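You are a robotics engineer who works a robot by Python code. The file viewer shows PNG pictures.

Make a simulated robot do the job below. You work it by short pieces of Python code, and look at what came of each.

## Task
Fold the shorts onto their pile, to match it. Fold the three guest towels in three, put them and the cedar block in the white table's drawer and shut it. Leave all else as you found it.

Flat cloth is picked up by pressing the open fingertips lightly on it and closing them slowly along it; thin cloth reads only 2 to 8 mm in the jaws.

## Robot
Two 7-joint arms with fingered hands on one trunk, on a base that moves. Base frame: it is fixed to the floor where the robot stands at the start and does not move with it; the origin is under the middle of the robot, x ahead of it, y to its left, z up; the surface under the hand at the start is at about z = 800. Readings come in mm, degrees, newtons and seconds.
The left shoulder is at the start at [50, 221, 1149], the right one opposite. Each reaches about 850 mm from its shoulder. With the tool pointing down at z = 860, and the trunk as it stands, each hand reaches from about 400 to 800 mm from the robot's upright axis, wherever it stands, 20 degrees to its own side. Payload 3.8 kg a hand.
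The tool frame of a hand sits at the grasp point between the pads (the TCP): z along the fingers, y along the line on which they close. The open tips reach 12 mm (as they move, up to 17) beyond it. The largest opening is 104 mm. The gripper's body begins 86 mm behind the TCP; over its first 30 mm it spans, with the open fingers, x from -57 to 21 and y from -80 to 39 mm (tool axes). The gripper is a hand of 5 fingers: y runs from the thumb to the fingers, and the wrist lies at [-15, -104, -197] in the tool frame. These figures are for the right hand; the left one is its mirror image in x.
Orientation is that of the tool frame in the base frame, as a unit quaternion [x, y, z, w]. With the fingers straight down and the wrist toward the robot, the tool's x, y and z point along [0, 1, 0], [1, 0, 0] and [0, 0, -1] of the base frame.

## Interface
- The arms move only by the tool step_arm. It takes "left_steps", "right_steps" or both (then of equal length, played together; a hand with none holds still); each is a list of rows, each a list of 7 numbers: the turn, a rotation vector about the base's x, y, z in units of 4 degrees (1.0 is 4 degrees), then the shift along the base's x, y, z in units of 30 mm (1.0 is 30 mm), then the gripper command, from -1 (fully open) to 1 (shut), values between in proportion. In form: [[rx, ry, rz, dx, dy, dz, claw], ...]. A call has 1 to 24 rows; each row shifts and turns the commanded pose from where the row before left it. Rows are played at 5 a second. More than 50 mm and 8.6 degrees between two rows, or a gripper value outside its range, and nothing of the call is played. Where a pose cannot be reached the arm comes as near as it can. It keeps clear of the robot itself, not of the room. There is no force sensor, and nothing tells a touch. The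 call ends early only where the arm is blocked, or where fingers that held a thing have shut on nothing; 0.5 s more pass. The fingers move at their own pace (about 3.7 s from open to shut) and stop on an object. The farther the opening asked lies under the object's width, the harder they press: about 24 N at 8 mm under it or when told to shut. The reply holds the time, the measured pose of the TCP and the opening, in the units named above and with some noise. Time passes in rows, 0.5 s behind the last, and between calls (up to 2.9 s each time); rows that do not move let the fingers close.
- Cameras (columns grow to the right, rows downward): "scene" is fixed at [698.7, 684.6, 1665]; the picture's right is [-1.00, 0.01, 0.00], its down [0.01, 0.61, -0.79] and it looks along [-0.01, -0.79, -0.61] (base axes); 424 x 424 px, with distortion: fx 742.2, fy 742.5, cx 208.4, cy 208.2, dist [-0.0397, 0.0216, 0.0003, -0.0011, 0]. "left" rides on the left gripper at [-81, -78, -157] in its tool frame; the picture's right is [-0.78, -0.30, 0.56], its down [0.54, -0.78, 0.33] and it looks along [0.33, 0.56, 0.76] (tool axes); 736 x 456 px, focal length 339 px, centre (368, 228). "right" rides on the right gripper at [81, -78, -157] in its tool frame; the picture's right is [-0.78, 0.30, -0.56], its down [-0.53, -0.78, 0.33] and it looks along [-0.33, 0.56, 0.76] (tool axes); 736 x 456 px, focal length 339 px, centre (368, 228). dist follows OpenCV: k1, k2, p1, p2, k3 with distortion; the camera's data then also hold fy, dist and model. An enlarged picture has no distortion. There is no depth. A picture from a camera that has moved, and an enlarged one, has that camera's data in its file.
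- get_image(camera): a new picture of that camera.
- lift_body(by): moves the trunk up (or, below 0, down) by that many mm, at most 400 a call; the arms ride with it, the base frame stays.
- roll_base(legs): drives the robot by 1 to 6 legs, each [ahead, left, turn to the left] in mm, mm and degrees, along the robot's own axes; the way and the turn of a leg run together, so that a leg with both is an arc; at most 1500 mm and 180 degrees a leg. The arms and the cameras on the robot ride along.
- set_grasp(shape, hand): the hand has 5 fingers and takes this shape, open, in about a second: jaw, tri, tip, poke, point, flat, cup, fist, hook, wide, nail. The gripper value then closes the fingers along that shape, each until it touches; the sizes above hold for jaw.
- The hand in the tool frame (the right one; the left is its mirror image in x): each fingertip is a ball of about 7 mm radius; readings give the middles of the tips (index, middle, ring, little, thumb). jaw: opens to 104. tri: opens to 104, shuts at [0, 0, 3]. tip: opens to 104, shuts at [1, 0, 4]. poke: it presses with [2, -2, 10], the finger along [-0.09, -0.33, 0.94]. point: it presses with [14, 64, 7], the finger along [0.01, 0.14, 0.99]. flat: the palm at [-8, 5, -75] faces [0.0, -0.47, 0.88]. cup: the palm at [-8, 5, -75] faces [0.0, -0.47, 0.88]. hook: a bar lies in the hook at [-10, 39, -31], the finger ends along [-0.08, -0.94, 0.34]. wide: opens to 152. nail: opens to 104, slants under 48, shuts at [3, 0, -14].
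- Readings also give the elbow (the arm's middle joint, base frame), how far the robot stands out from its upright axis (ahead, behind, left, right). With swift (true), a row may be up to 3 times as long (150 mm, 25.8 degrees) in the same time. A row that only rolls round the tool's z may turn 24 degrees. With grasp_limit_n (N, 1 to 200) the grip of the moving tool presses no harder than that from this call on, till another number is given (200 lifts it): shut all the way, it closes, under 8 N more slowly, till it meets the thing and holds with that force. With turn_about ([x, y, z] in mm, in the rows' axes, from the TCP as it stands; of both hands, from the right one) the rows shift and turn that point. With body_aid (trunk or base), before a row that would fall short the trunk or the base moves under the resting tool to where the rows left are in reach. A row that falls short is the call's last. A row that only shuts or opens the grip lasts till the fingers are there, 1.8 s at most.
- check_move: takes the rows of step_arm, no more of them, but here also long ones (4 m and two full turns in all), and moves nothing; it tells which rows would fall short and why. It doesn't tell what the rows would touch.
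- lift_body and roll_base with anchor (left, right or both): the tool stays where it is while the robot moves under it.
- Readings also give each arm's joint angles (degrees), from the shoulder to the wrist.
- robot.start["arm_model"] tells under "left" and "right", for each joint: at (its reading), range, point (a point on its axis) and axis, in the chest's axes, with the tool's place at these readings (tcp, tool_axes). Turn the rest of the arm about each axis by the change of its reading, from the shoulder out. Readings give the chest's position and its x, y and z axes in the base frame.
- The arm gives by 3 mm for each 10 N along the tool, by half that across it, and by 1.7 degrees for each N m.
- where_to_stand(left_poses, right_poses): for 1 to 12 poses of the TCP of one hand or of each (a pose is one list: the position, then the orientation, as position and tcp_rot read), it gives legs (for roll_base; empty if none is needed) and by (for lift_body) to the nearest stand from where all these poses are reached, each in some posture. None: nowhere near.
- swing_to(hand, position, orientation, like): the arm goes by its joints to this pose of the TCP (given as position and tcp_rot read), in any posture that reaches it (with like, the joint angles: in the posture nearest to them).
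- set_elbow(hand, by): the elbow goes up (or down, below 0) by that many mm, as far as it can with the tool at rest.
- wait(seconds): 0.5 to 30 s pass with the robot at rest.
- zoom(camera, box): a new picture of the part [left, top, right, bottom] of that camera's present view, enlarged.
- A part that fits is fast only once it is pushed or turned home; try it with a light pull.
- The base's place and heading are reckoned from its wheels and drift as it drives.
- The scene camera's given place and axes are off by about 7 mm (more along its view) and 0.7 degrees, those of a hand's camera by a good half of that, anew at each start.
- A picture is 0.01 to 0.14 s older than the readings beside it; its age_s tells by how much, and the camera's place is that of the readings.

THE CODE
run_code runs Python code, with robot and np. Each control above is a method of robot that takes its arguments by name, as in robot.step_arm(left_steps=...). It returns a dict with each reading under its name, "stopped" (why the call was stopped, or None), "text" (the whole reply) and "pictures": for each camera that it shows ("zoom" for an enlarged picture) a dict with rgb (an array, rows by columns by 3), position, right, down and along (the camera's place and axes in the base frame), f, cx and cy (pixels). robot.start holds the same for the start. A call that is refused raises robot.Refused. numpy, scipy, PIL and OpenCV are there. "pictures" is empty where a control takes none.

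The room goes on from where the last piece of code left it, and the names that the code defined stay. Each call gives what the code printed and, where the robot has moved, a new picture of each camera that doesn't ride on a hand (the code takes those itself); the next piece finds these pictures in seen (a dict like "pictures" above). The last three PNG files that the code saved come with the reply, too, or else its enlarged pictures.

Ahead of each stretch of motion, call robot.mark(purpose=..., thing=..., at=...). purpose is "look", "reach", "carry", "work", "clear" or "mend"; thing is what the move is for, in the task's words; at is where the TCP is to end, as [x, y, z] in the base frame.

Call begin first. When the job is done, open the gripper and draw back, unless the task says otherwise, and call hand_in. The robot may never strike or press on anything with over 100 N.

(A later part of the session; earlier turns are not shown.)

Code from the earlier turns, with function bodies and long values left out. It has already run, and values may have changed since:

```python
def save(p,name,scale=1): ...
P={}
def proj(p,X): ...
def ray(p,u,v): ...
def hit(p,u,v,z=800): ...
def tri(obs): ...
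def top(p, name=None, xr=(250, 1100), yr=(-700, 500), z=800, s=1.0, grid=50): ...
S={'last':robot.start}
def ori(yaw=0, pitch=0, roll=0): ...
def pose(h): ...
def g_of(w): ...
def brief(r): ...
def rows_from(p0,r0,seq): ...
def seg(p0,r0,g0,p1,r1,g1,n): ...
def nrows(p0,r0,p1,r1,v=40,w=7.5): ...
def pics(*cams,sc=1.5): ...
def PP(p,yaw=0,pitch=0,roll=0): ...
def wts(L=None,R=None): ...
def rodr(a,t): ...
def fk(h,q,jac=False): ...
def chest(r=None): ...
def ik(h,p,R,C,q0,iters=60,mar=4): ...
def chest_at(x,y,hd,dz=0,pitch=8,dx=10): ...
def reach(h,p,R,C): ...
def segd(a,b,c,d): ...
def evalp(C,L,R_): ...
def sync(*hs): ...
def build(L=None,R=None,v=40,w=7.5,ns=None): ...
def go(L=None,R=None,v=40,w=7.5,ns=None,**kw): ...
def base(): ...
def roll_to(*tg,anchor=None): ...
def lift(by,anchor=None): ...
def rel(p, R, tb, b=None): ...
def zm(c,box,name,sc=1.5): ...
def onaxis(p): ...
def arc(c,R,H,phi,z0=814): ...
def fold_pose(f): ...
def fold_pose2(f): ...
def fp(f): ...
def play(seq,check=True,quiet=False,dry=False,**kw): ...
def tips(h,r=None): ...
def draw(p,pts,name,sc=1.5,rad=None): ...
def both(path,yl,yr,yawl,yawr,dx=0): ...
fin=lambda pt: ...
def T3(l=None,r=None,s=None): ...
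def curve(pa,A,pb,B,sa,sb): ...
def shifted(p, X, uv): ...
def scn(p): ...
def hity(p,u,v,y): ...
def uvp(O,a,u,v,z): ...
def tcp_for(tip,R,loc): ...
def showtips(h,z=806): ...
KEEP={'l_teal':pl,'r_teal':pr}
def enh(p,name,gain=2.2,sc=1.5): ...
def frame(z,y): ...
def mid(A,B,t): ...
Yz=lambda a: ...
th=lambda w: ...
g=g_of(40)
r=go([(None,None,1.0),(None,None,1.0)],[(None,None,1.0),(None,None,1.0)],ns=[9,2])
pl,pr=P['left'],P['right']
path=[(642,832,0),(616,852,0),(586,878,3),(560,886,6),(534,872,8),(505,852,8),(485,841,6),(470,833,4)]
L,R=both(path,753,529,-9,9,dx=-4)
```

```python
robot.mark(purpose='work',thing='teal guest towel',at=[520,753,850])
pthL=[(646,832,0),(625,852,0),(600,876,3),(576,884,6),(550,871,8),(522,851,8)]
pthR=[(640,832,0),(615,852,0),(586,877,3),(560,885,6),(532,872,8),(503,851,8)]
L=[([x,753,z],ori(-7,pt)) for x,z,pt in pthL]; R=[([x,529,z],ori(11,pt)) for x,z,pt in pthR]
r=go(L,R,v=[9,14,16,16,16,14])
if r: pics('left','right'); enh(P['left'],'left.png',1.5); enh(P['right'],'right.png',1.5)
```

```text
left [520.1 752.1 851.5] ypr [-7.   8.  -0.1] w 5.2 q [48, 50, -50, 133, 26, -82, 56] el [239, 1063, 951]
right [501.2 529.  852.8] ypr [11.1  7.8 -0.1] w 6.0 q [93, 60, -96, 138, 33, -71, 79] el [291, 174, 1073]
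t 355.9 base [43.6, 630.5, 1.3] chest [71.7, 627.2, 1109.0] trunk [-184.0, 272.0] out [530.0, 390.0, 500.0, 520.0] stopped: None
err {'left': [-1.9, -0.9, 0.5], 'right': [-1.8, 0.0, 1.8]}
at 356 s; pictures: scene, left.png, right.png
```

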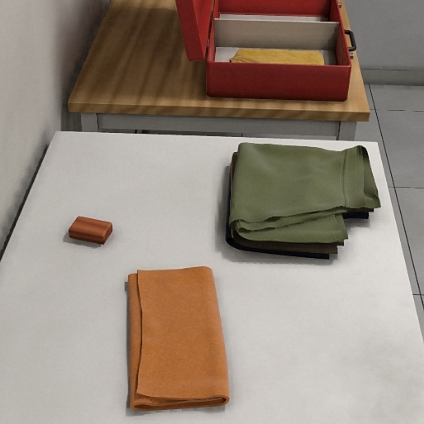

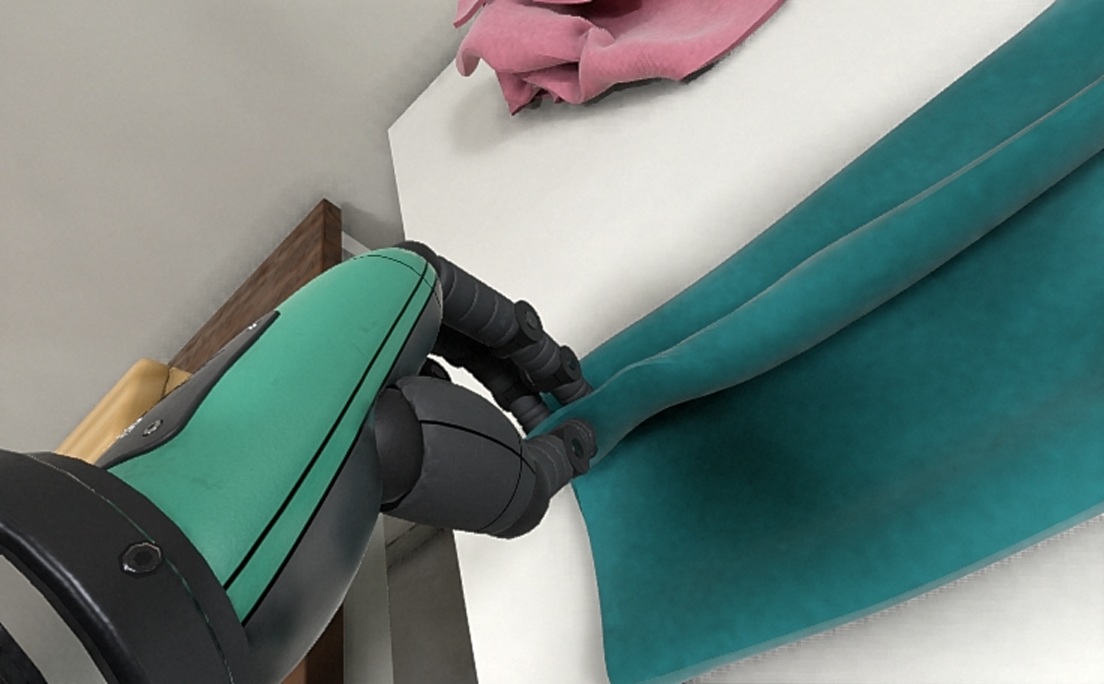

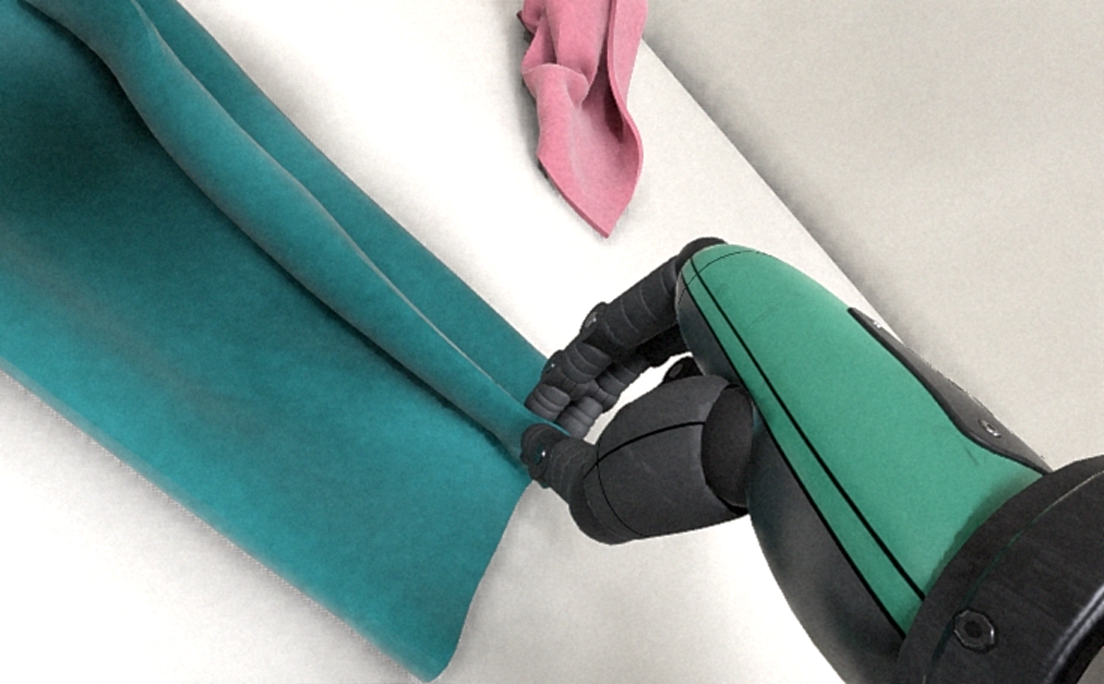

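```python
pl,pr=P['left'],P['right']
for k,(u,v) in {'nearL':(685,683),'near2':(900,598),'near3':(1100,503),'farL':(585,358),'far2':(780,222),'far3':(1050,4)}.items(): print('L',k,hit(pl,u/1.5,v/1.5,814).round(0))
for k,(u,v) in {'nearR':(428,681),'near2':(200,520),'near3':(2,372),'farR':(545,357),'far2':(350,182),'far3':(180,2)}.items(): print('R',k,hit(pr,u/1.5,v/1.5,814).round(0))
top(pl,'t1.png',xr=(380,680),yr=(480,820),z=814,s=2.4,grid=25)
top(pr,'t2.png',xr=(380,680),yr=(480,820),z=814,s=2.4,grid=25)
```

```text
L nearL [440. 760. 814.]
L near2 [434. 691. 814.]
L near3 [431. 639. 814.]
L farL [574. 739. 814.]
L far2 [565. 634. 814.]
L far3 [567. 516. 814.]
R nearR [424. 512. 814.]
R near2 [424. 599. 814.]
R near3 [427. 663. 814.]
R farR [568. 534. 814.]
R far2 [567. 659. 814.]
R far3 [578. 762. 814.]
at 356 s; pictures: t1.png, t2.png
```

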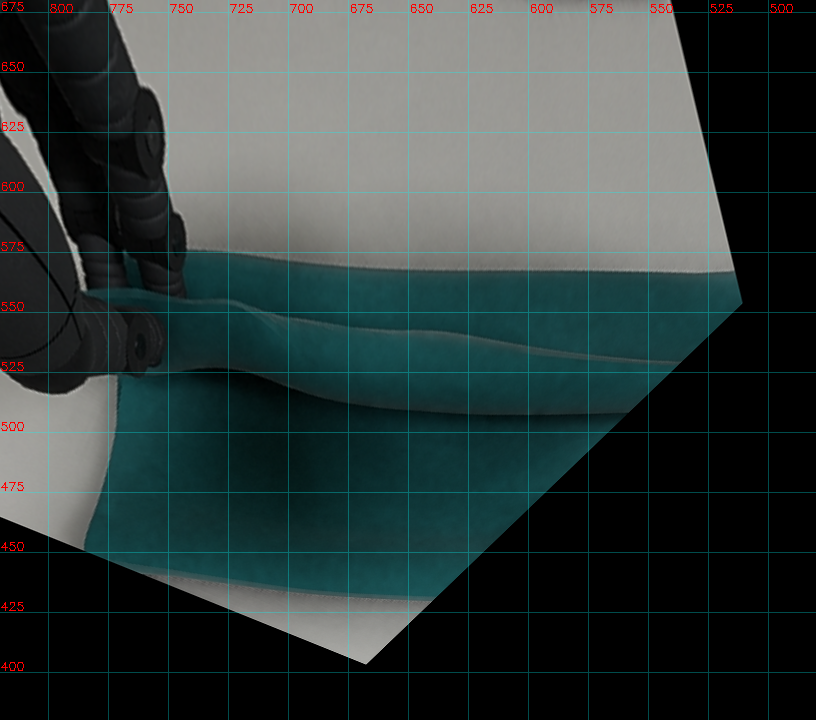

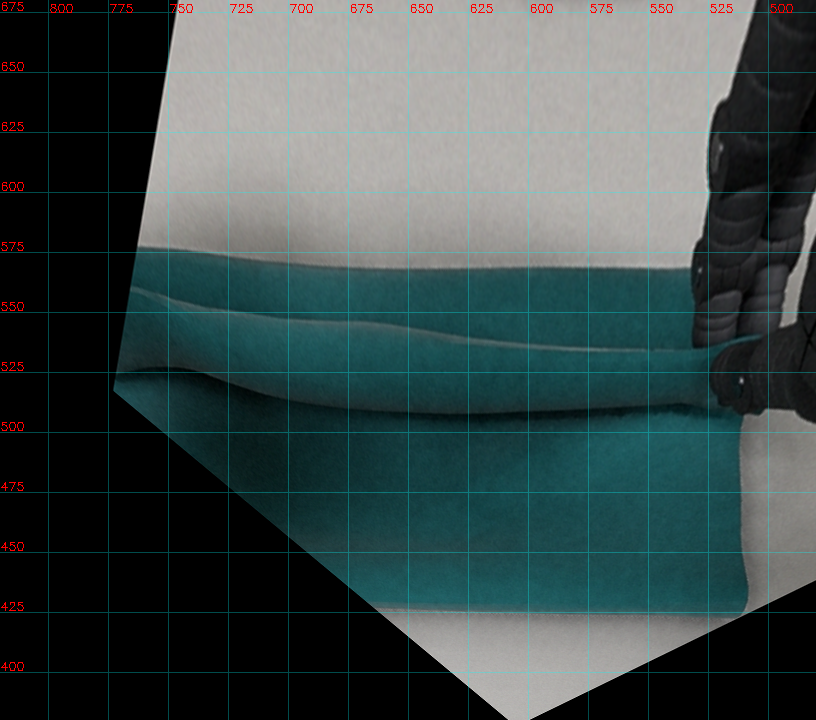

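```python
robot.mark(purpose='work',thing='teal guest towel',at=[494,753,833])
g=g_of(56)
L=[([505,753,840],ori(-7,6)),([494,753,832],ori(-7,4)),([484,752,838],ori(-7,-4),g)]
R=[([485,529,840],ori(11,6)),([473,529,831],ori(11,4)),([463,530,837],ori(11,-4),g)]
r=go(L,R,v=[12,10,10],ns=[0,0,10])
if r: pics('left','right'); enh(P['left'],'left.png',1.5); enh(P['right'],'right.png',1.5); print(tips('left').round(0),tips('right').round(0))
```

```text
left [482.1 751.3 838.8] ypr [-7.  -4.   0.3] w 54.6 q [50, 49, -50, 133, 36, -91, 56] el [248, 1057, 952]
right [461.4 529.5 838.3] ypr [11.  -4.2  0.1] w 54.1 q [93, 58, -94, 138, 47, -76, 76] el [298, 179, 1074]
t 359.2 base [43.6, 630.5, 1.3] chest [71.4, 627.2, 1109.5] trunk [-184.0, 272.0] out [510.0, 390.0, 500.0, 510.0] stopped: None
err {'left': [-1.9, -0.7, 0.8], 'right': [-1.6, -0.5, 1.3]}
[[516. 741. 833.]
 [518. 758. 832.]
 [521. 775. 837.]
 [526. 789. 848.]
 [447. 757. 838.]] [[494. 542. 831.]
 [497. 525. 832.]
 [503. 508. 835.]
 [508. 495. 848.]
 [426. 524. 838.]]
at 359 s; pictures: scene, left.png, right.png
```

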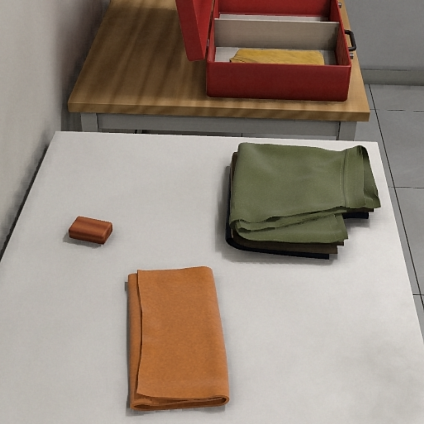

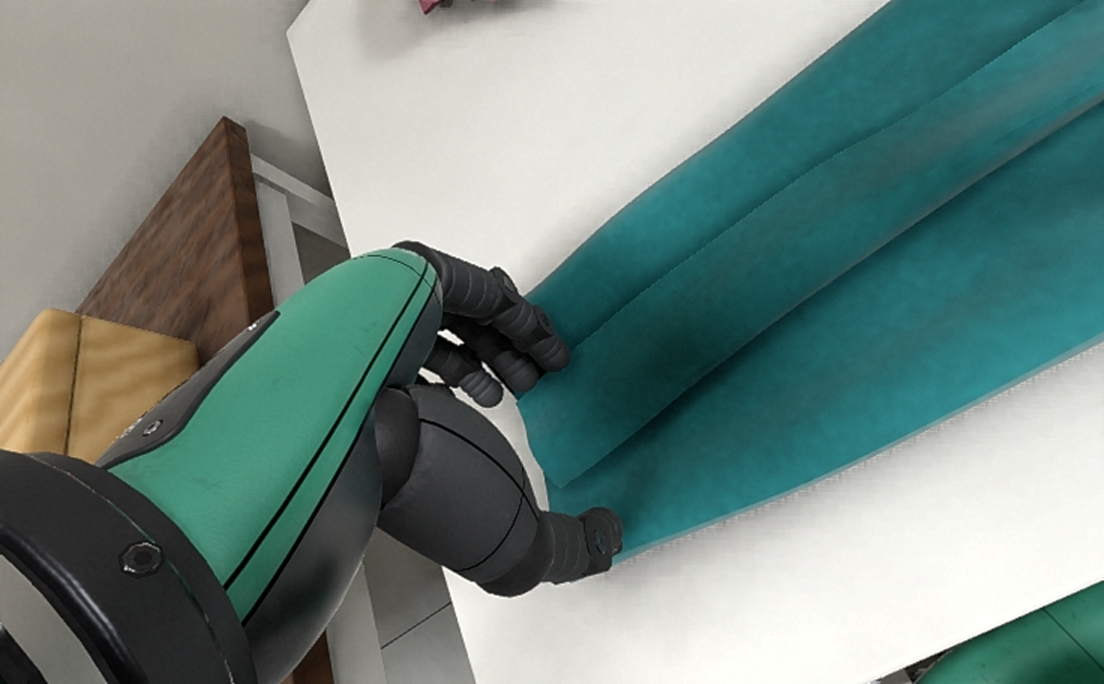

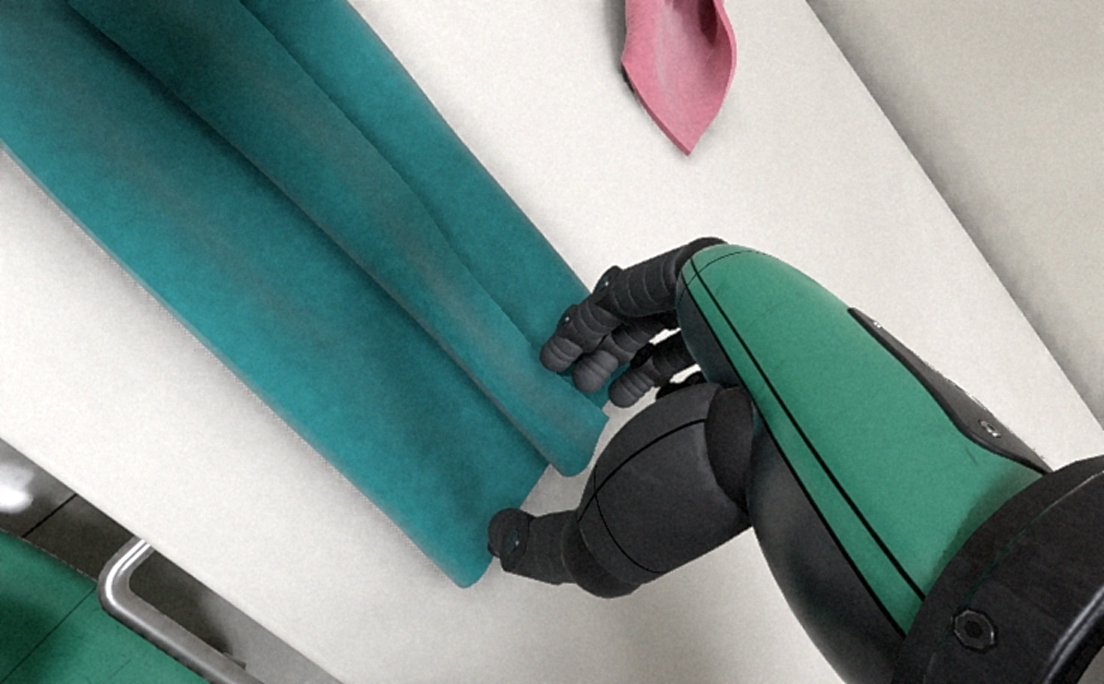

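```python
pl,pr=P['left'],P['right']
for z in (820,828):
    print(z,[ (k,hit(pl,u/1.5,v/1.5,z).round(0).tolist()) for k,(u,v) in {'cornerL':(517,400),'edge':(600,325),'edgemid':(830,160),'apexL':(562,487),'apexmid':(900,232),'far':(620,210),'near':(700,528)}.items()])
    print(z,[ (k,hit(pr,u/1.5,v/1.5,z).round(0).tolist()) for k,(u,v) in {'cornerR':(609,417),'edge':(520,335),'edgemid':(330,90),'apexR':(570,475),'apexmid':(230,140),'far':(570,270),'near':(440,565)}.items()])
a=zm('left',[310,190,470,350],'z1'); b=zm('right',[290,190,450,350],'z2'); enh(a,'z1.png',1.8); enh(b,'z2.png',1.8)
```

```text
820 [('cornerL', [516.0, 768.0, 820.0]), ('edge', [518.0, 717.0, 820.0]), ('edgemid', [508.0, 615.0, 820.0]), ('apexL', [472.0, 767.0, 820.0]), ('apexmid', [472.0, 620.0, 820.0]), ('far', [557.0, 681.0, 820.0]), ('near', [431.0, 728.0, 820.0])]
820 [('cornerR', [498.0, 501.0, 820.0]), ('edge', [497.0, 557.0, 820.0]), ('edgemid', [519.0, 679.0, 820.0]), ('apexR', [464.0, 504.0, 820.0]), ('apexmid', [473.0, 681.0, 820.0]), ('far', [543.0, 557.0, 820.0]), ('near', [407.0, 531.0, 820.0])]
828 [('cornerL', [511.0, 764.0, 828.0]), ('edge', [513.0, 716.0, 828.0]), ('edgemid', [504.0, 618.0, 828.0]), ('apexL', [469.0, 763.0, 828.0]), ('apexmid', [469.0, 622.0, 828.0]), ('far', [550.0, 681.0, 828.0]), ('near', [430.0, 726.0, 828.0])]
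828 [('cornerR', [493.0, 505.0, 828.0]), ('edge', [492.0, 559.0, 828.0]), ('edgemid', [513.0, 675.0, 828.0]), ('apexR', [460.0, 508.0, 828.0]), ('apexmid', [469.0, 677.0, 828.0]), ('far', [536.0, 559.0, 828.0]), ('near', [406.0, 534.0, 828.0])]
at 359 s; pictures: z1.png, z2.png
```

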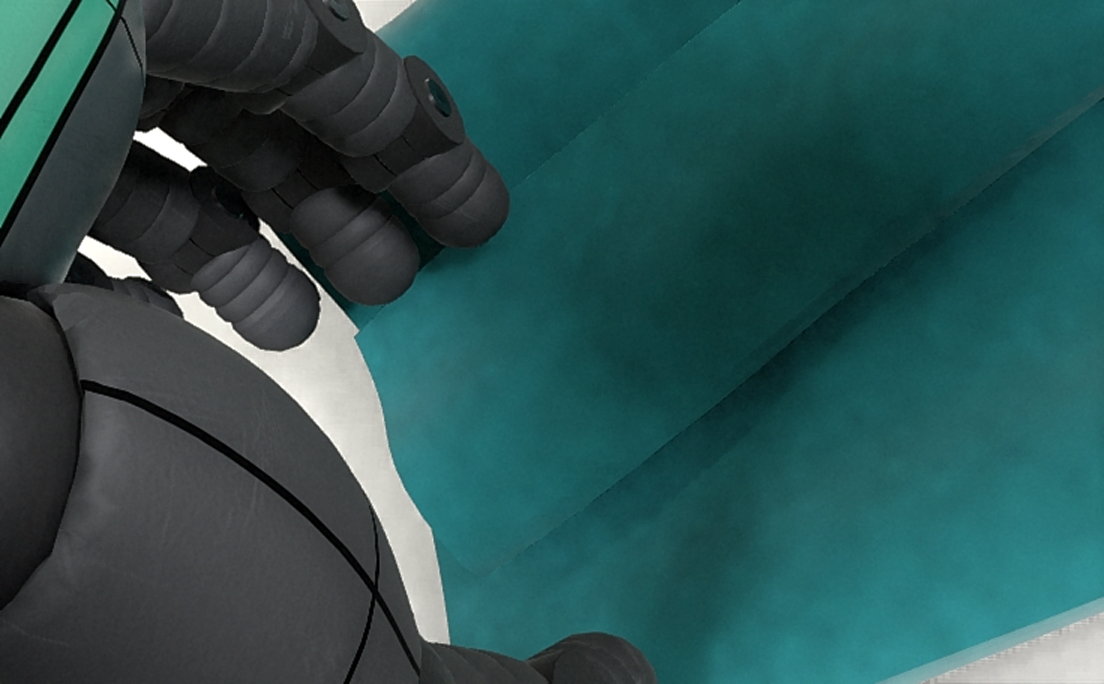

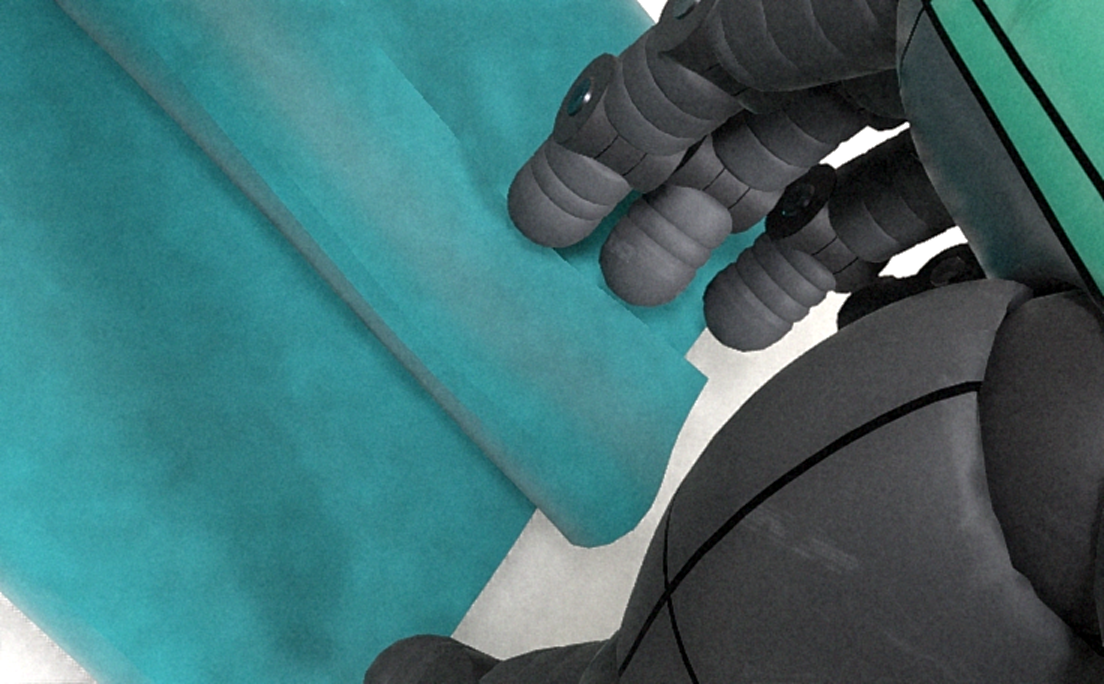

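```python
IL=np.array(S['last']['left_fingertips'])[0]; IR=np.array(S['last']['right_fingertips'])[0]
pL=[(527,825,-10),(502,824,-16),(488,827,-19),(478,837,-21),(462,847,-23),(440,851,-25),(418,862,-27)]
pR=[(508,824,-10),(486,823,-16),(476,828,-19),(468,837,-21),(454,846,-23),(434,850,-25),(412,861,-27)]
L=[(tcp_for([x,740,z],ori(-7,pt),IL),ori(-7,pt)) for x,z,pt in pL]
R=[(tcp_for([x,543,z],ori(11,pt),IR),ori(11,pt)) for x,z,pt in pR]
robot.mark(purpose='work',thing='teal guest towel',at=L[-1][0].round(0).tolist())
r=go(L,R,v=[6,8,8,8,9,11,12])
if r: pics('left','right'); enh(P['left'],'left.png',1.5); enh(P['right'],'right.png',1.5)
```

```text
left [388.4 749.6 881.5] ypr [ -7.1 -26.9  -0.1] w 54.8 q [69, 50, -58, 135, 71, -104, 66] el [284, 1062, 1007]
right [381.9 530.4 881.7] ypr [ 11.  -27.    0.2] w 54.5 q [100, 54, -88, 136, 81, -88, 73] el [315, 192, 1097]
t 363.3 base [43.6, 630.5, 1.3] chest [71.3, 627.2, 1109.0] trunk [-184.0, 272.0] out [430.0, 390.0, 500.0, 500.0] stopped: None
err {'left': [-1.1, 0.1, 0.4], 'right': [-2.7, -0.9, 0.9]}
at 363 s; pictures: scene, left.png, right.png
```

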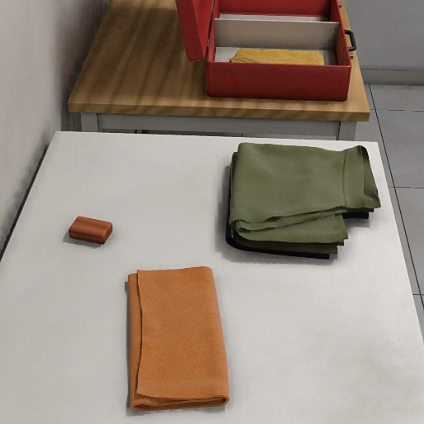

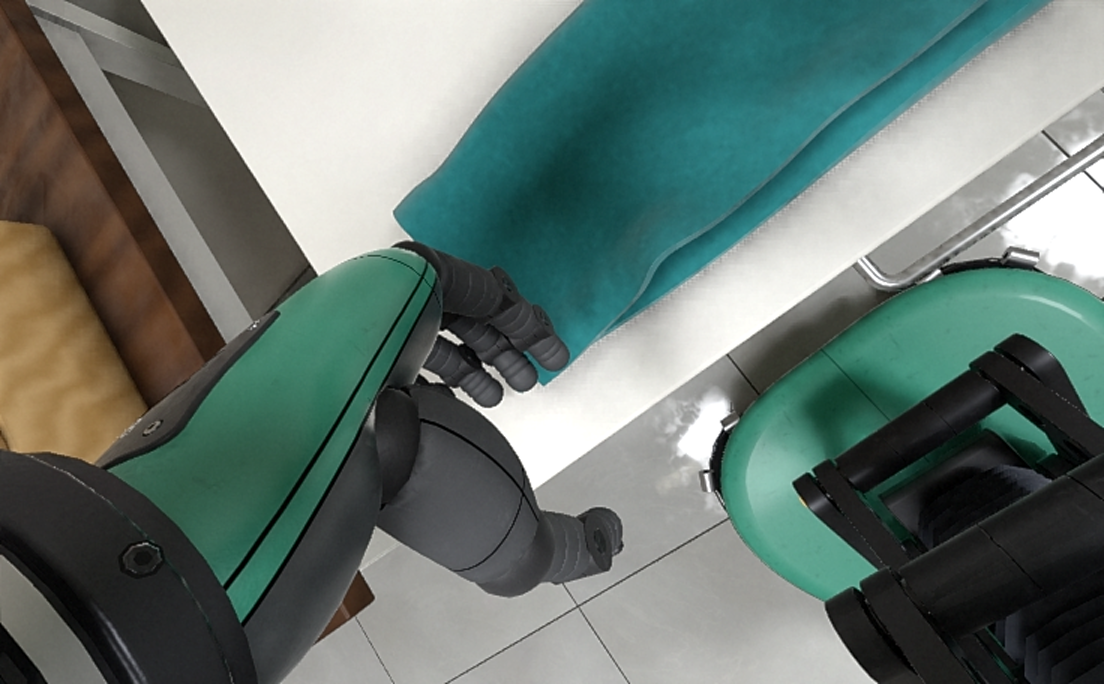

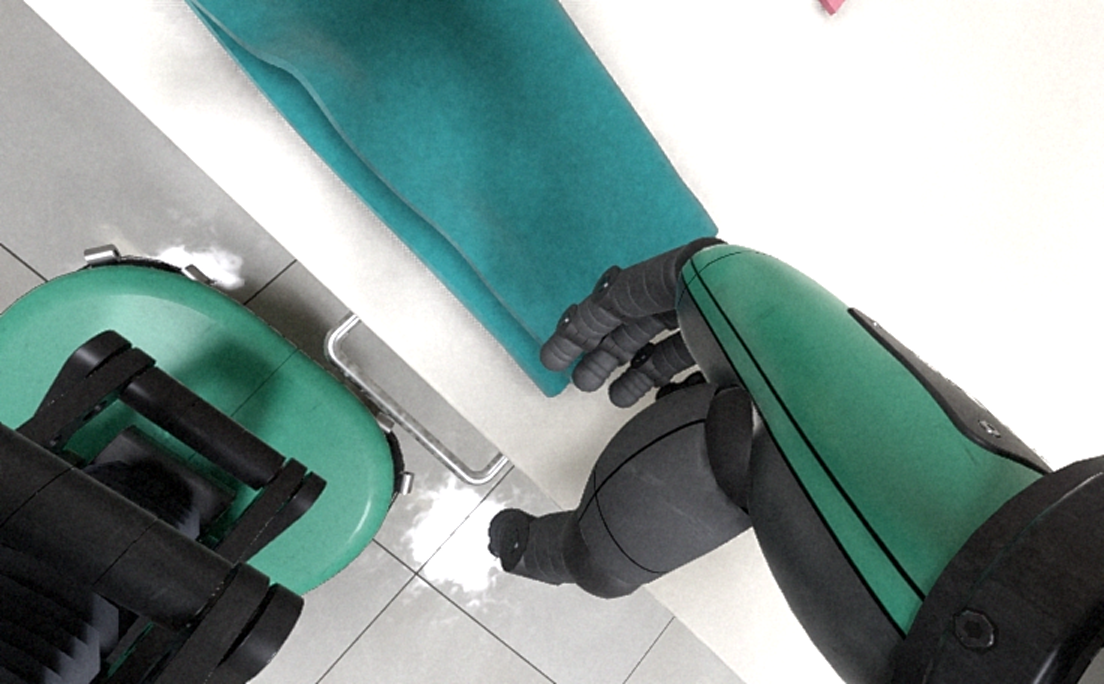

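```python
KEEP['l_pk']=P['left']; KEEP['r_pk']=P['right']
top(P['left'],'t1.png',xr=(330,630),yr=(470,820),z=815,s=2.4,grid=25)
top(P['right'],'t2.png',xr=(330,630),yr=(470,820),z=815,s=2.4,grid=25)
```

```text
at 363 s; pictures: t1.png, t2.png
```

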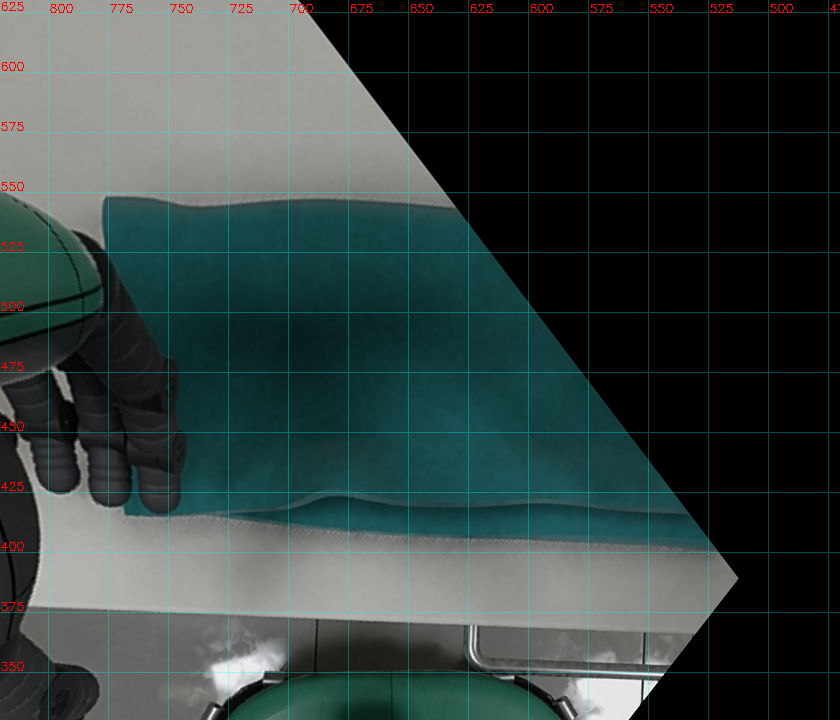

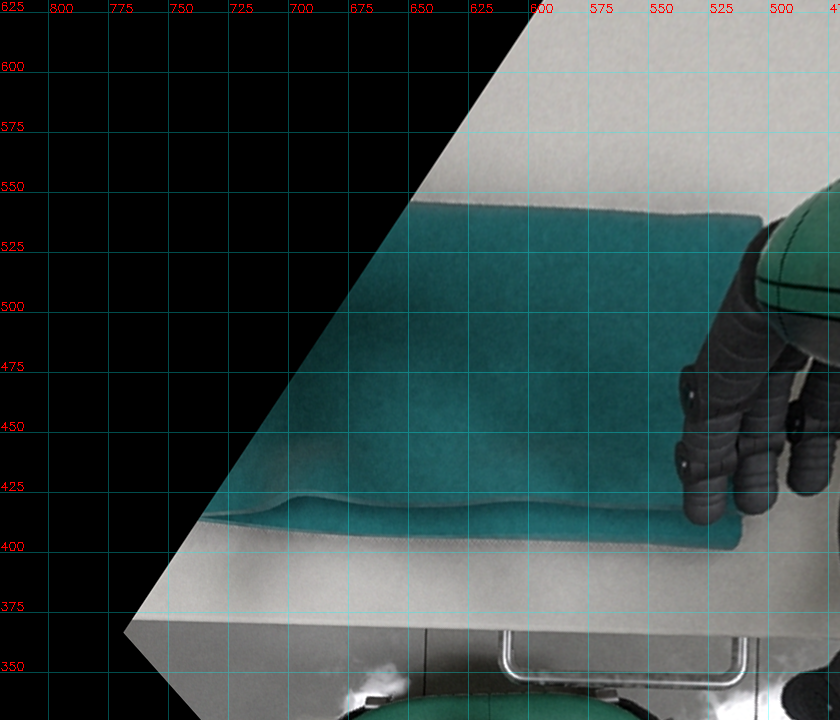

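```python
robot.mark(purpose='reach',thing='pink guest towel',at=[725,557,920])
g=g_of(40)
r=go([([500,760,930],ori(-10,-8),g),([690,770,975],ori(-12,15),g)],[([520,540,915],ori(8,-8),g),([725,555,925],ori(4,6),g)],v=32)
if r:
    pics('left','right'); enh(P['left'],'left.png',1.4); enh(P['right'],'right.png',1.4)
```

```text
left [688.6 770.1 975.9] ypr [-12.1  15.2   0.1] w 40.9 q [77, 42, -54, 101, 45, -69, 37] el [321, 1032, 1025]
right [723.5 554.1 925.7] ypr [ 4.1  5.9 -0.1] w 40.0 q [101, 32, -88, 84, 55, -65, 57] el [382, 285, 1102]
t 366.3 base [43.5, 630.5, 1.3] chest [70.9, 627.0, 1110.1] trunk [-184.0, 272.0] out [740.0, 390.0, 480.0, 420.0] stopped: None
err {'left': [-1.4, 0.1, 0.9], 'right': [-1.5, -0.9, 0.7]}
at 366 s; pictures: scene, left.png, right.png
```

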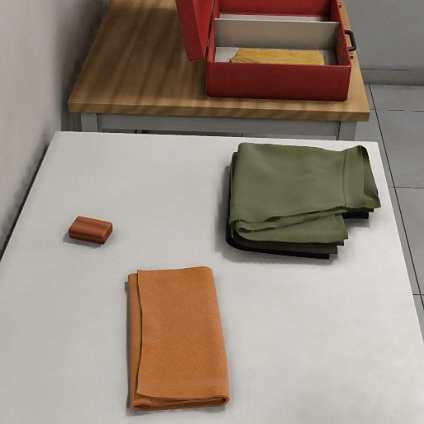

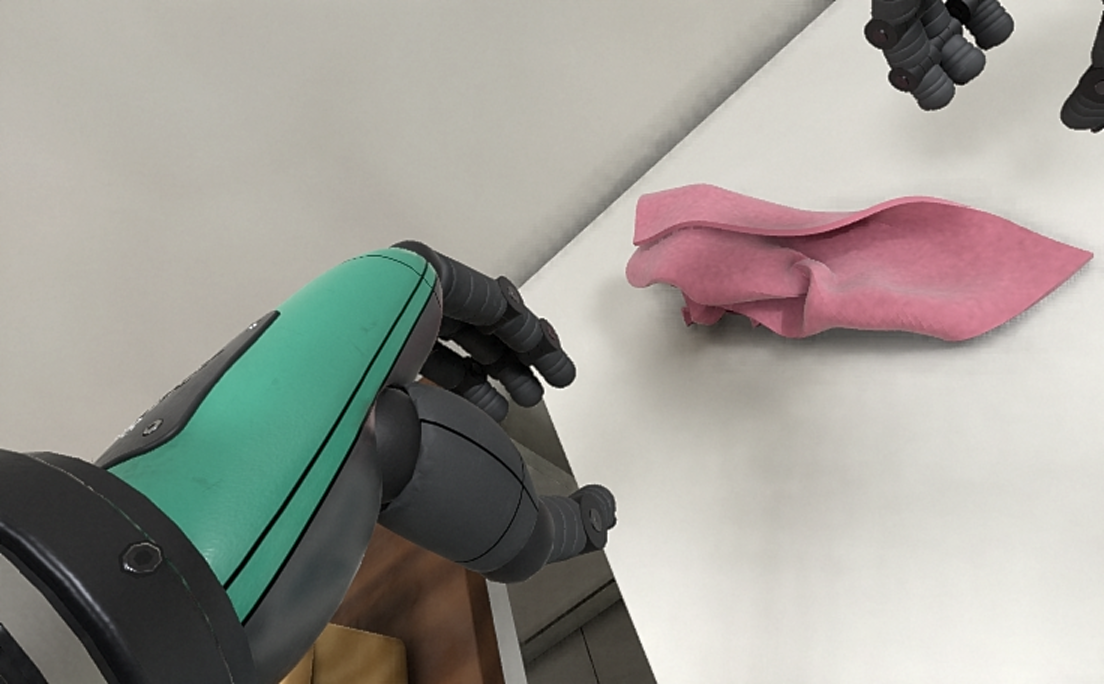

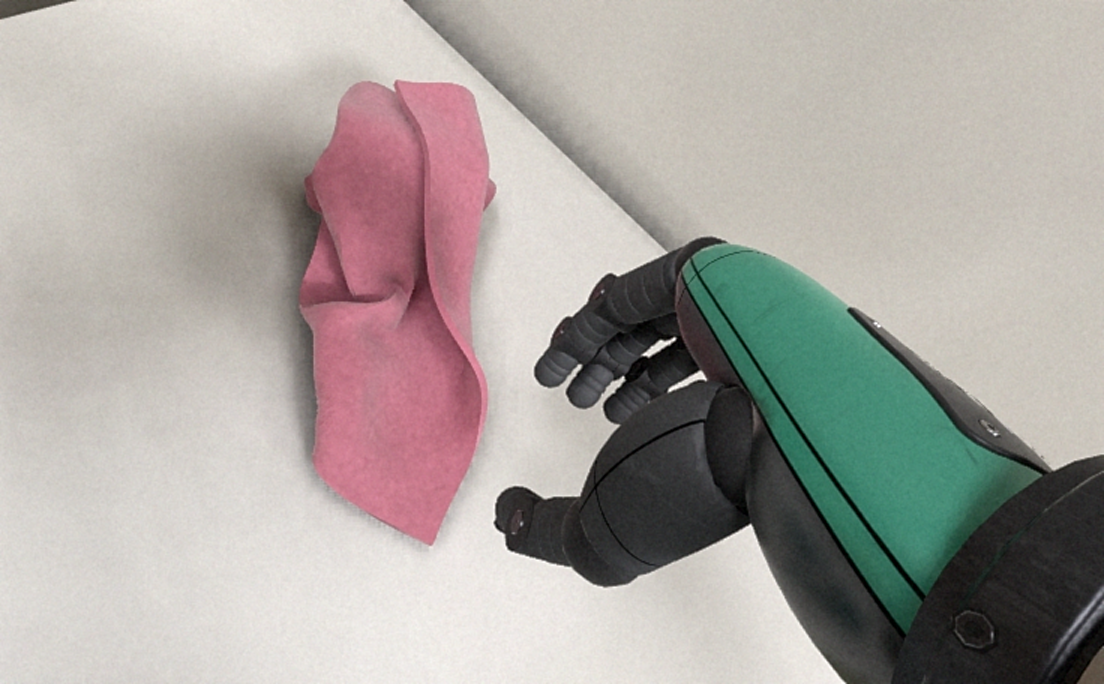

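```python
pl,pr=P['left'],P['right']; KEEP['l_pink']=pl; KEEP['r_pink']=pr
print('P1',tri([(pl,1093/1.5,254/1.5),(pr,432/1.5,545/1.5)]))
print('P2',tri([(pl,635/1.5,243/1.5),(pr,396/1.5,81/1.5)]))
print('bend',tri([(pl,965/1.5,339/1.5),(pr,314/1.5,462/1.5)]))
print('top of short edge',tri([(pl,638/1.5,197/1.5),(pr,465/1.5,86/1.5)]))
a=zm('left',[400,100,580,250],'z1'); b=zm('right',[180,40,360,260],'z2'); c=zm('right',[180,230,360,380],'z3'); enh(a,'z1.png',1.4); enh(b,'z2.png',1.4); enh(c,'z3.png',1.4)
```

```text
P1 (array([697.3098593 , 541.786048  , 825.89548298]), [np.float64(2.6448310611136483), np.float64(2.6448310611135293)])
P2 (array([850.38772494, 689.16135604, 906.00214278]), [np.float64(2.554259960415091), np.float64(2.554259960414728)])
bend (array([698.76675355, 610.57976617, 835.20732828]), [np.float64(3.719575479883765), np.float64(3.7195754798832636)])
top of short edge (array([877.5720154 , 665.14402498, 913.5835429 ]), [np.float64(1.9386980805197775), np.float64(1.9386980805198957)])
at 366 s; pictures: z1.png, z2.png, z3.png
```

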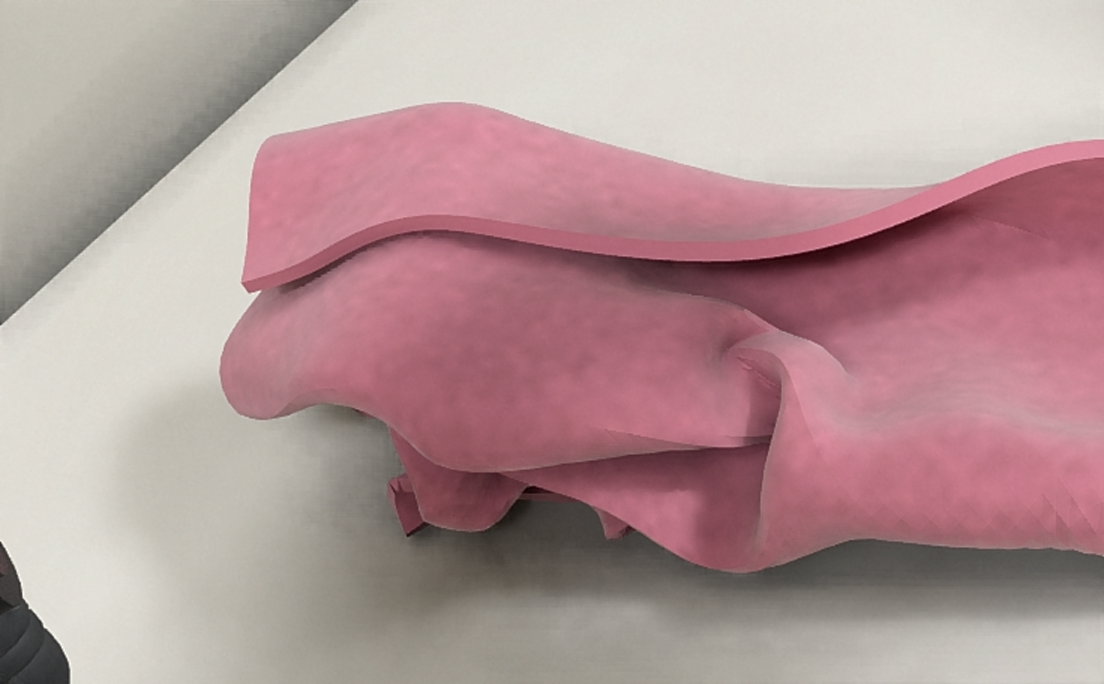

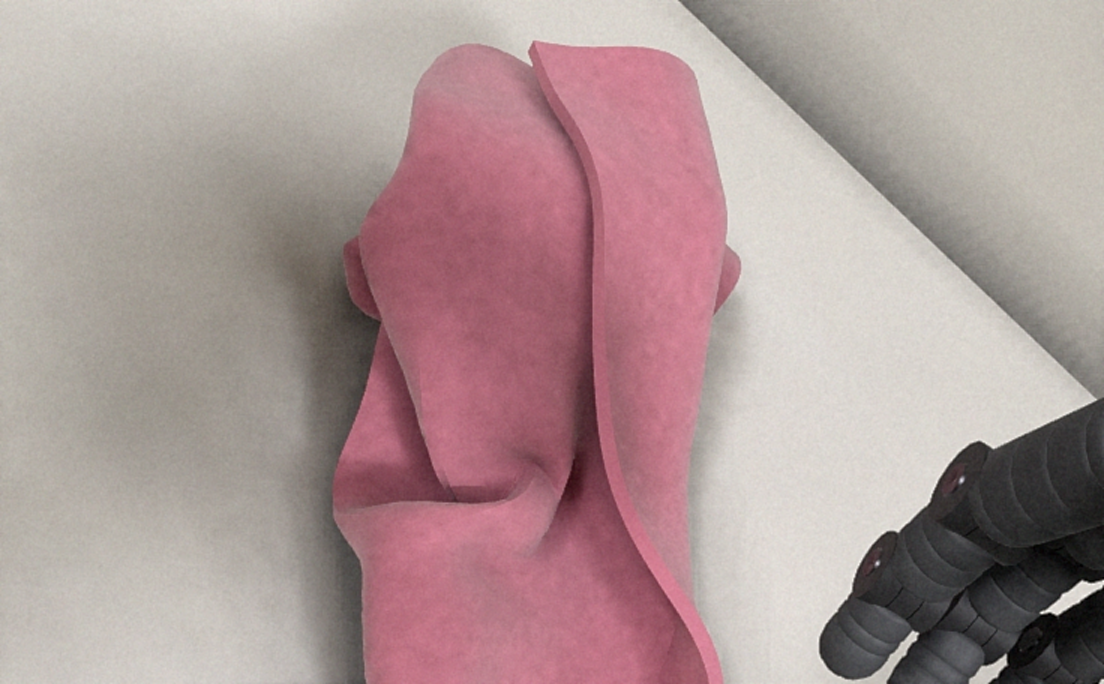

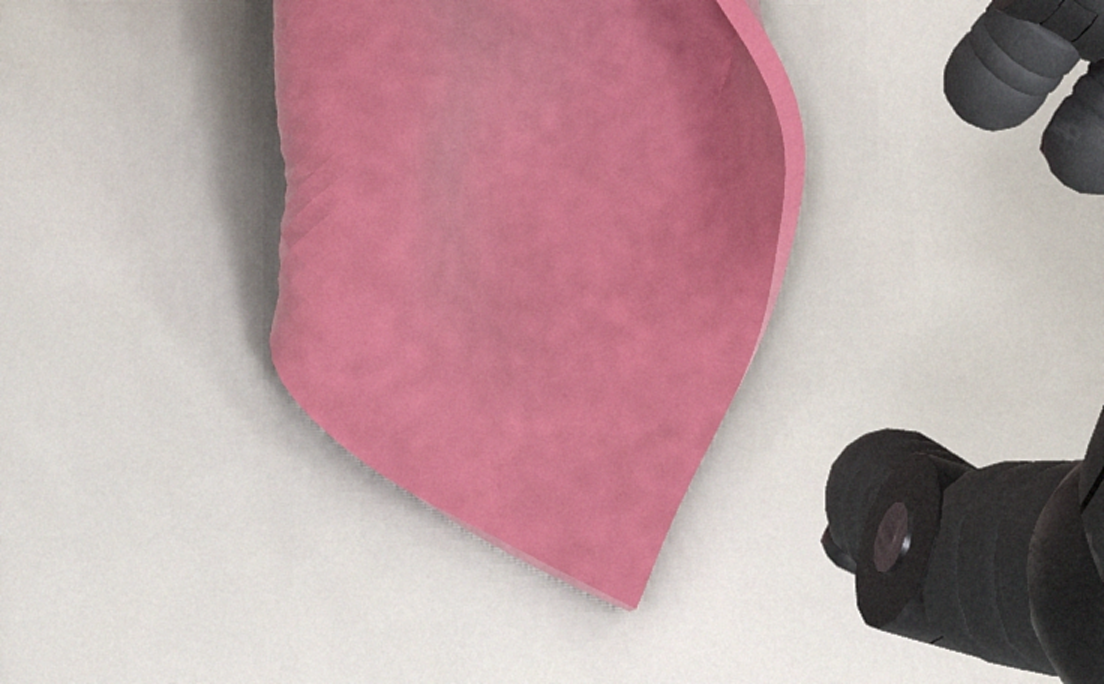

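```python
print('P1 right cams',tri([(pr,432/1.5,545/1.5),(KEEP['r_roll'],575/1.5,277/1.5),(KEEP['r_teal'],635/1.5,198/1.5)]))
print('P1 left cams',tri([(pl,1093/1.5,254/1.5),(KEEP['l_roll'],819/1.5,10/1.5)]))
print('P2 left cams',tri([(pl,635/1.5,243/1.5),(KEEP['l_roll'],438/1.5,33/1.5)]))
prs=dict(pr); 
# shift the right camera so that P1 agrees with the left camera's ray at table height
X=hit(pl,1093/1.5,254/1.5,808); Y=hit(pr,432/1.5,545/1.5,808); print(X,Y)
prs['position']=np.asarray(pr['position'])+(X-Y)
A=[(1093,254),(1050,238),(1000,217),(960,204),(920,199),(880,210),(840,226),(800,233),(750,229),(700,222),(670,228),(650,239),(635,243)]
B=[(432,545),(455,497),(476,448),(486,410),(481,378),(462,345),(440,305),(428,270),(425,210),(424,150),(412,115),(402,97),(396,81)]
c=curve(pl,A,prs,B,1.5,1.5); Q=np.array([x[0] for x in c]); print(c); print(np.linalg.norm(np.diff(Q,axis=0),axis=1).sum())
```

```text
P1 right cams (array([705.49328359, 535.83353315, 807.12179748]), [np.float64(0.7974070783602782), np.float64(0.20759790125234318), np.float64(0.5950318658935005)])
P1 left cams (array([706.62464478, 525.75608813, 802.19030169]), [np.float64(0.0650983501258239), np.float64(0.06509835012549368)])
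P2 left cams (array([893.02661785, 685.43841732, 873.12173075]), [np.float64(0.3837336457203919), np.float64(0.38373364572042606)])
[703.79181267 529.29205602 808.        ] [705.02922945 536.97486141 808.        ]
[([704.0, 529.0, 808.0], np.float64(0.0)), ([724.0, 529.0, 809.0], np.float64(0.0)), ([747.0, 533.0, 818.0], np.float64(0.0)), ([766.0, 538.0, 825.0], np.float64(0.0)), ([782.0, 547.0, 831.0], np.float64(0.1)), ([798.0, 561.0, 828.0], np.float64(0.1)), ([811.0, 582.0, 828.0], np.float64(0.0)), ([813.0, 606.0, 845.0], np.float64(0.0)), ([822.0, 629.0, 868.0], np.float64(0.0)), ([839.0, 648.0, 887.0], np.float64(0.1)), ([860.0, 663.0, 885.0], np.float64(0.1)), ([887.0, 675.0, 871.0], np.float64(0.1)), ([885.0, 686.0, 879.0], np.float64(0.0))]
298.7356834983872
at 366 s; pictures: none, as the robot has not moved
```

```python
g=g_of(34)
for yw in (-85,-75,-65):
    print(yw,go(None,[([726,563,900],ori(-35,0),g),([726,563,845],ori(yw,0),g),([726,563,811],None)],v=20,dry=True))
print(wts([PP([880,672,880],-45,55)],[PP([726,563,812],-85,0)]))
```

```text
CHECK n=15 ['right hand would fall short: row 13, 15 (row 13: the arm is stretched; short by 8.0 mm and 7.0 degrees; the last pose is in reach with the trunk moved by -50.0 mm; with body_aid the robot looks for a place from which the rows are in reach)']
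-85 False
CHECK n=14 ['right hand would fall short: row 14 (row 14: the arm is stretched; short by 18.0 mm and 0.0 degrees; the last pose is in reach with the trunk moved by -150.0 mm; with body_aid the robot looks for a place from which the rows are in reach)']
-75 False
CHECK n=13 ['every row is in reach']
-65 True
([[75.0, 0.0, 0.0]], -100.0)
at 366 s; pictures: scene
```

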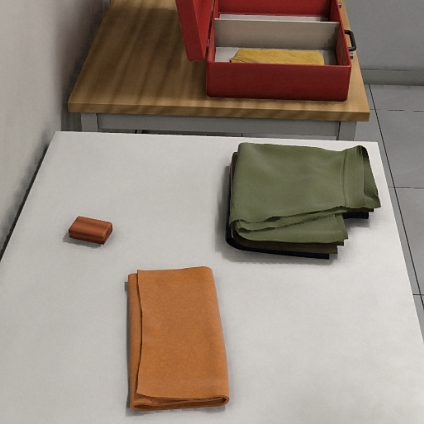

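```python
robot.mark(purpose='reach',thing='pink guest towel',at=[726,563,814])
roll_to((112,590,1.3),anchor='both')
r=go(None,[([726,560,895],ori(-38,2),g),([726,563,845],ori(-82,0),g)],v=20)
if r:
    pics('left','right'); showtips('right',808); enh(P['left'],'left.png',1.4)
```

```text
left [688.8 769.8 974.5] ypr [-11.9  15.1   0. ] w 40.9 q [72, 58, -51, 118, 49, -69, 42] el [331, 1046, 1033]
right [724.1 553.9 925.1] ypr [ 4.2  5.9 -0.3] w 40.0 q [102, 33, -89, 99, 51, -73, 69] el [449, 239, 1105]
t 368.9 base [114.4, 585.6, 1.4] chest [140.5, 586.1, 1109.4] trunk [-184.0, 272.0] out [670.0, 370.0, 530.0, 420.0] stopped: None
left [688.9 770.2 974.6] ypr [-11.9  15.1   0. ] w 40.9 q [72, 58, -51, 118, 49, -69, 42] el [332, 1046, 1033]
right [725.4 563.4 845.4] ypr [-82.1   0.1  -0.1] w 36.3 q [95, -5, -90, 45, 58, -111, 130] el [470, 427, 1069]
t 371.7 base [114.5, 585.6, 1.4] chest [140.9, 586.6, 1108.9] trunk [-184.0, 272.0] out [640.0, 370.0, 530.0, 350.0] stopped: None
err {'right': [-0.6, 0.4, 0.4]}
at 372 s; pictures: scene, right.png, left.png
```

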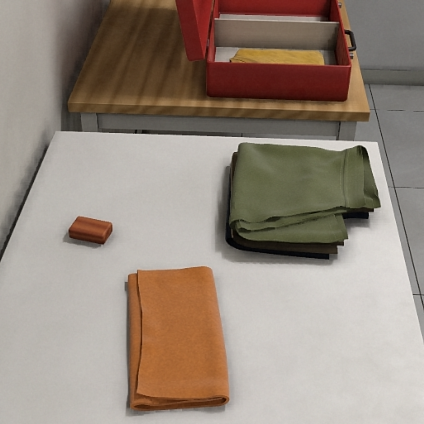

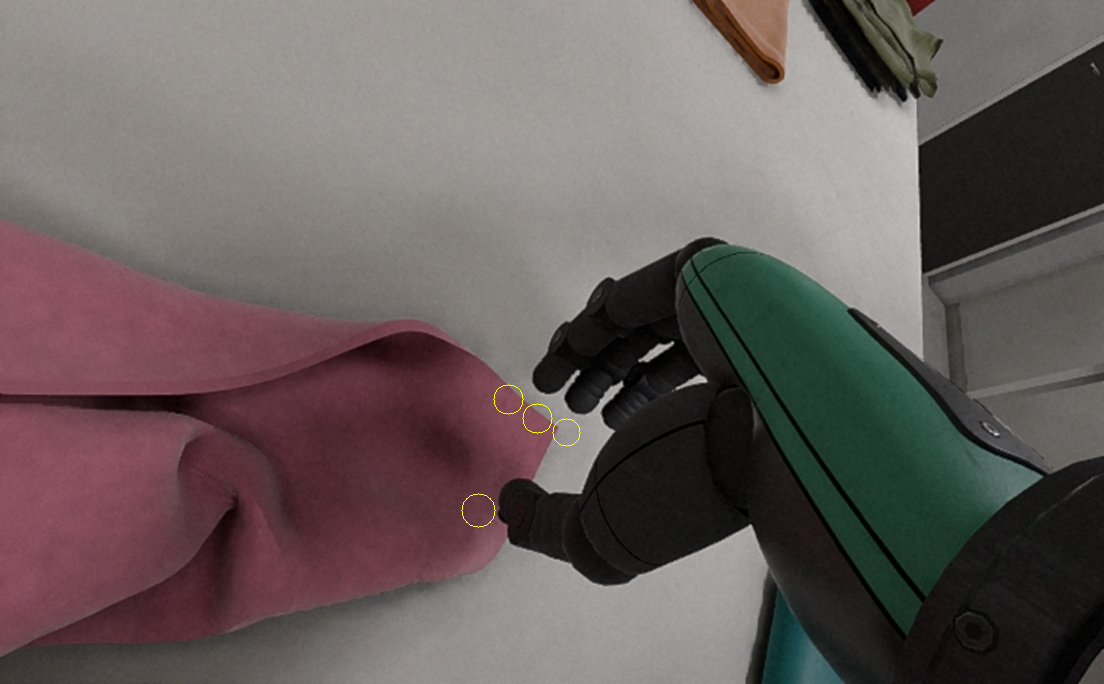

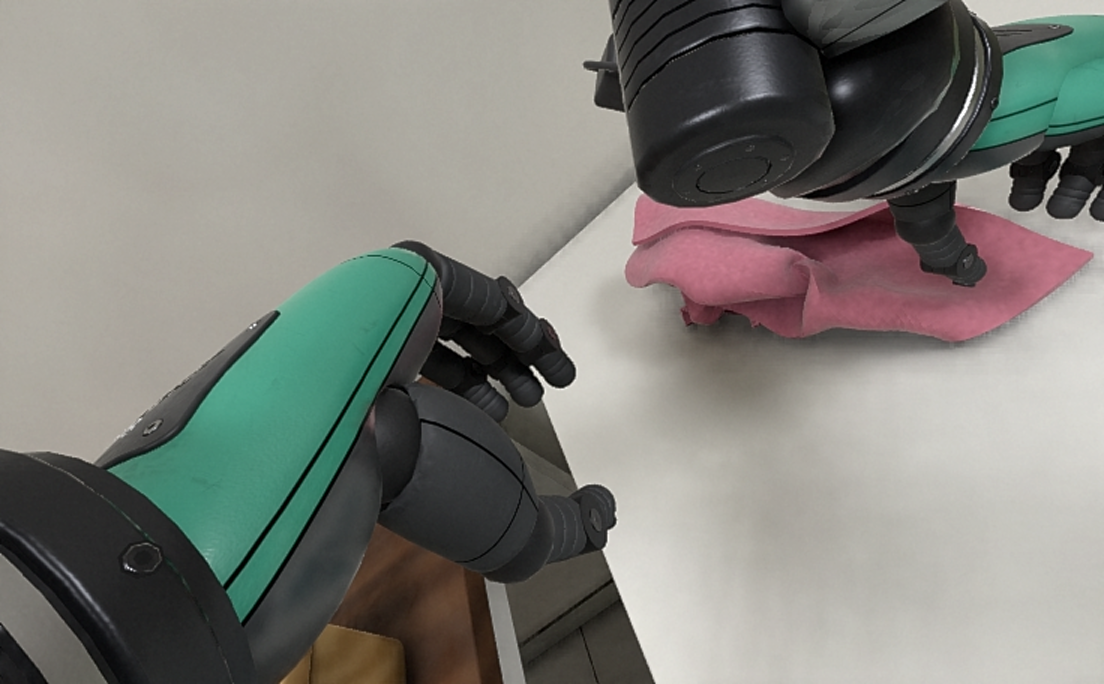

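```python
r=go(None,[([726.5,564,822],None),([726.5,564,811.3],None)],v=[12,5],quiet=True)
if r:
    r=go(None,[(None,None,1.0),(None,None,1.0)],ns=[8,2])
    pics('left','right'); enh(P['left'],'left.png',1.4); enh(P['right'],'right.png',1.4)
```

```text
left [687.7 770.  975.6] ypr [-12.   15.2   0.1] w 40.9 q [72, 58, -51, 118, 49, -69, 42] el [332, 1046, 1033]
right [725.4 563.5 816. ] ypr [-82.1   0.4   0.1] w 8.4 q [92, -6, -91, 42, 56, -108, 130] el [466, 434, 1054]
t 375.7 base [114.4, 585.6, 1.4] chest [139.3, 586.2, 1108.9] trunk [-184.0, 272.0] out [640.0, 370.0, 530.0, 350.0] stopped: None
err {'right': [-1.1, -0.5, 4.7]}
at 376 s; pictures: scene, left.png, right.png
```

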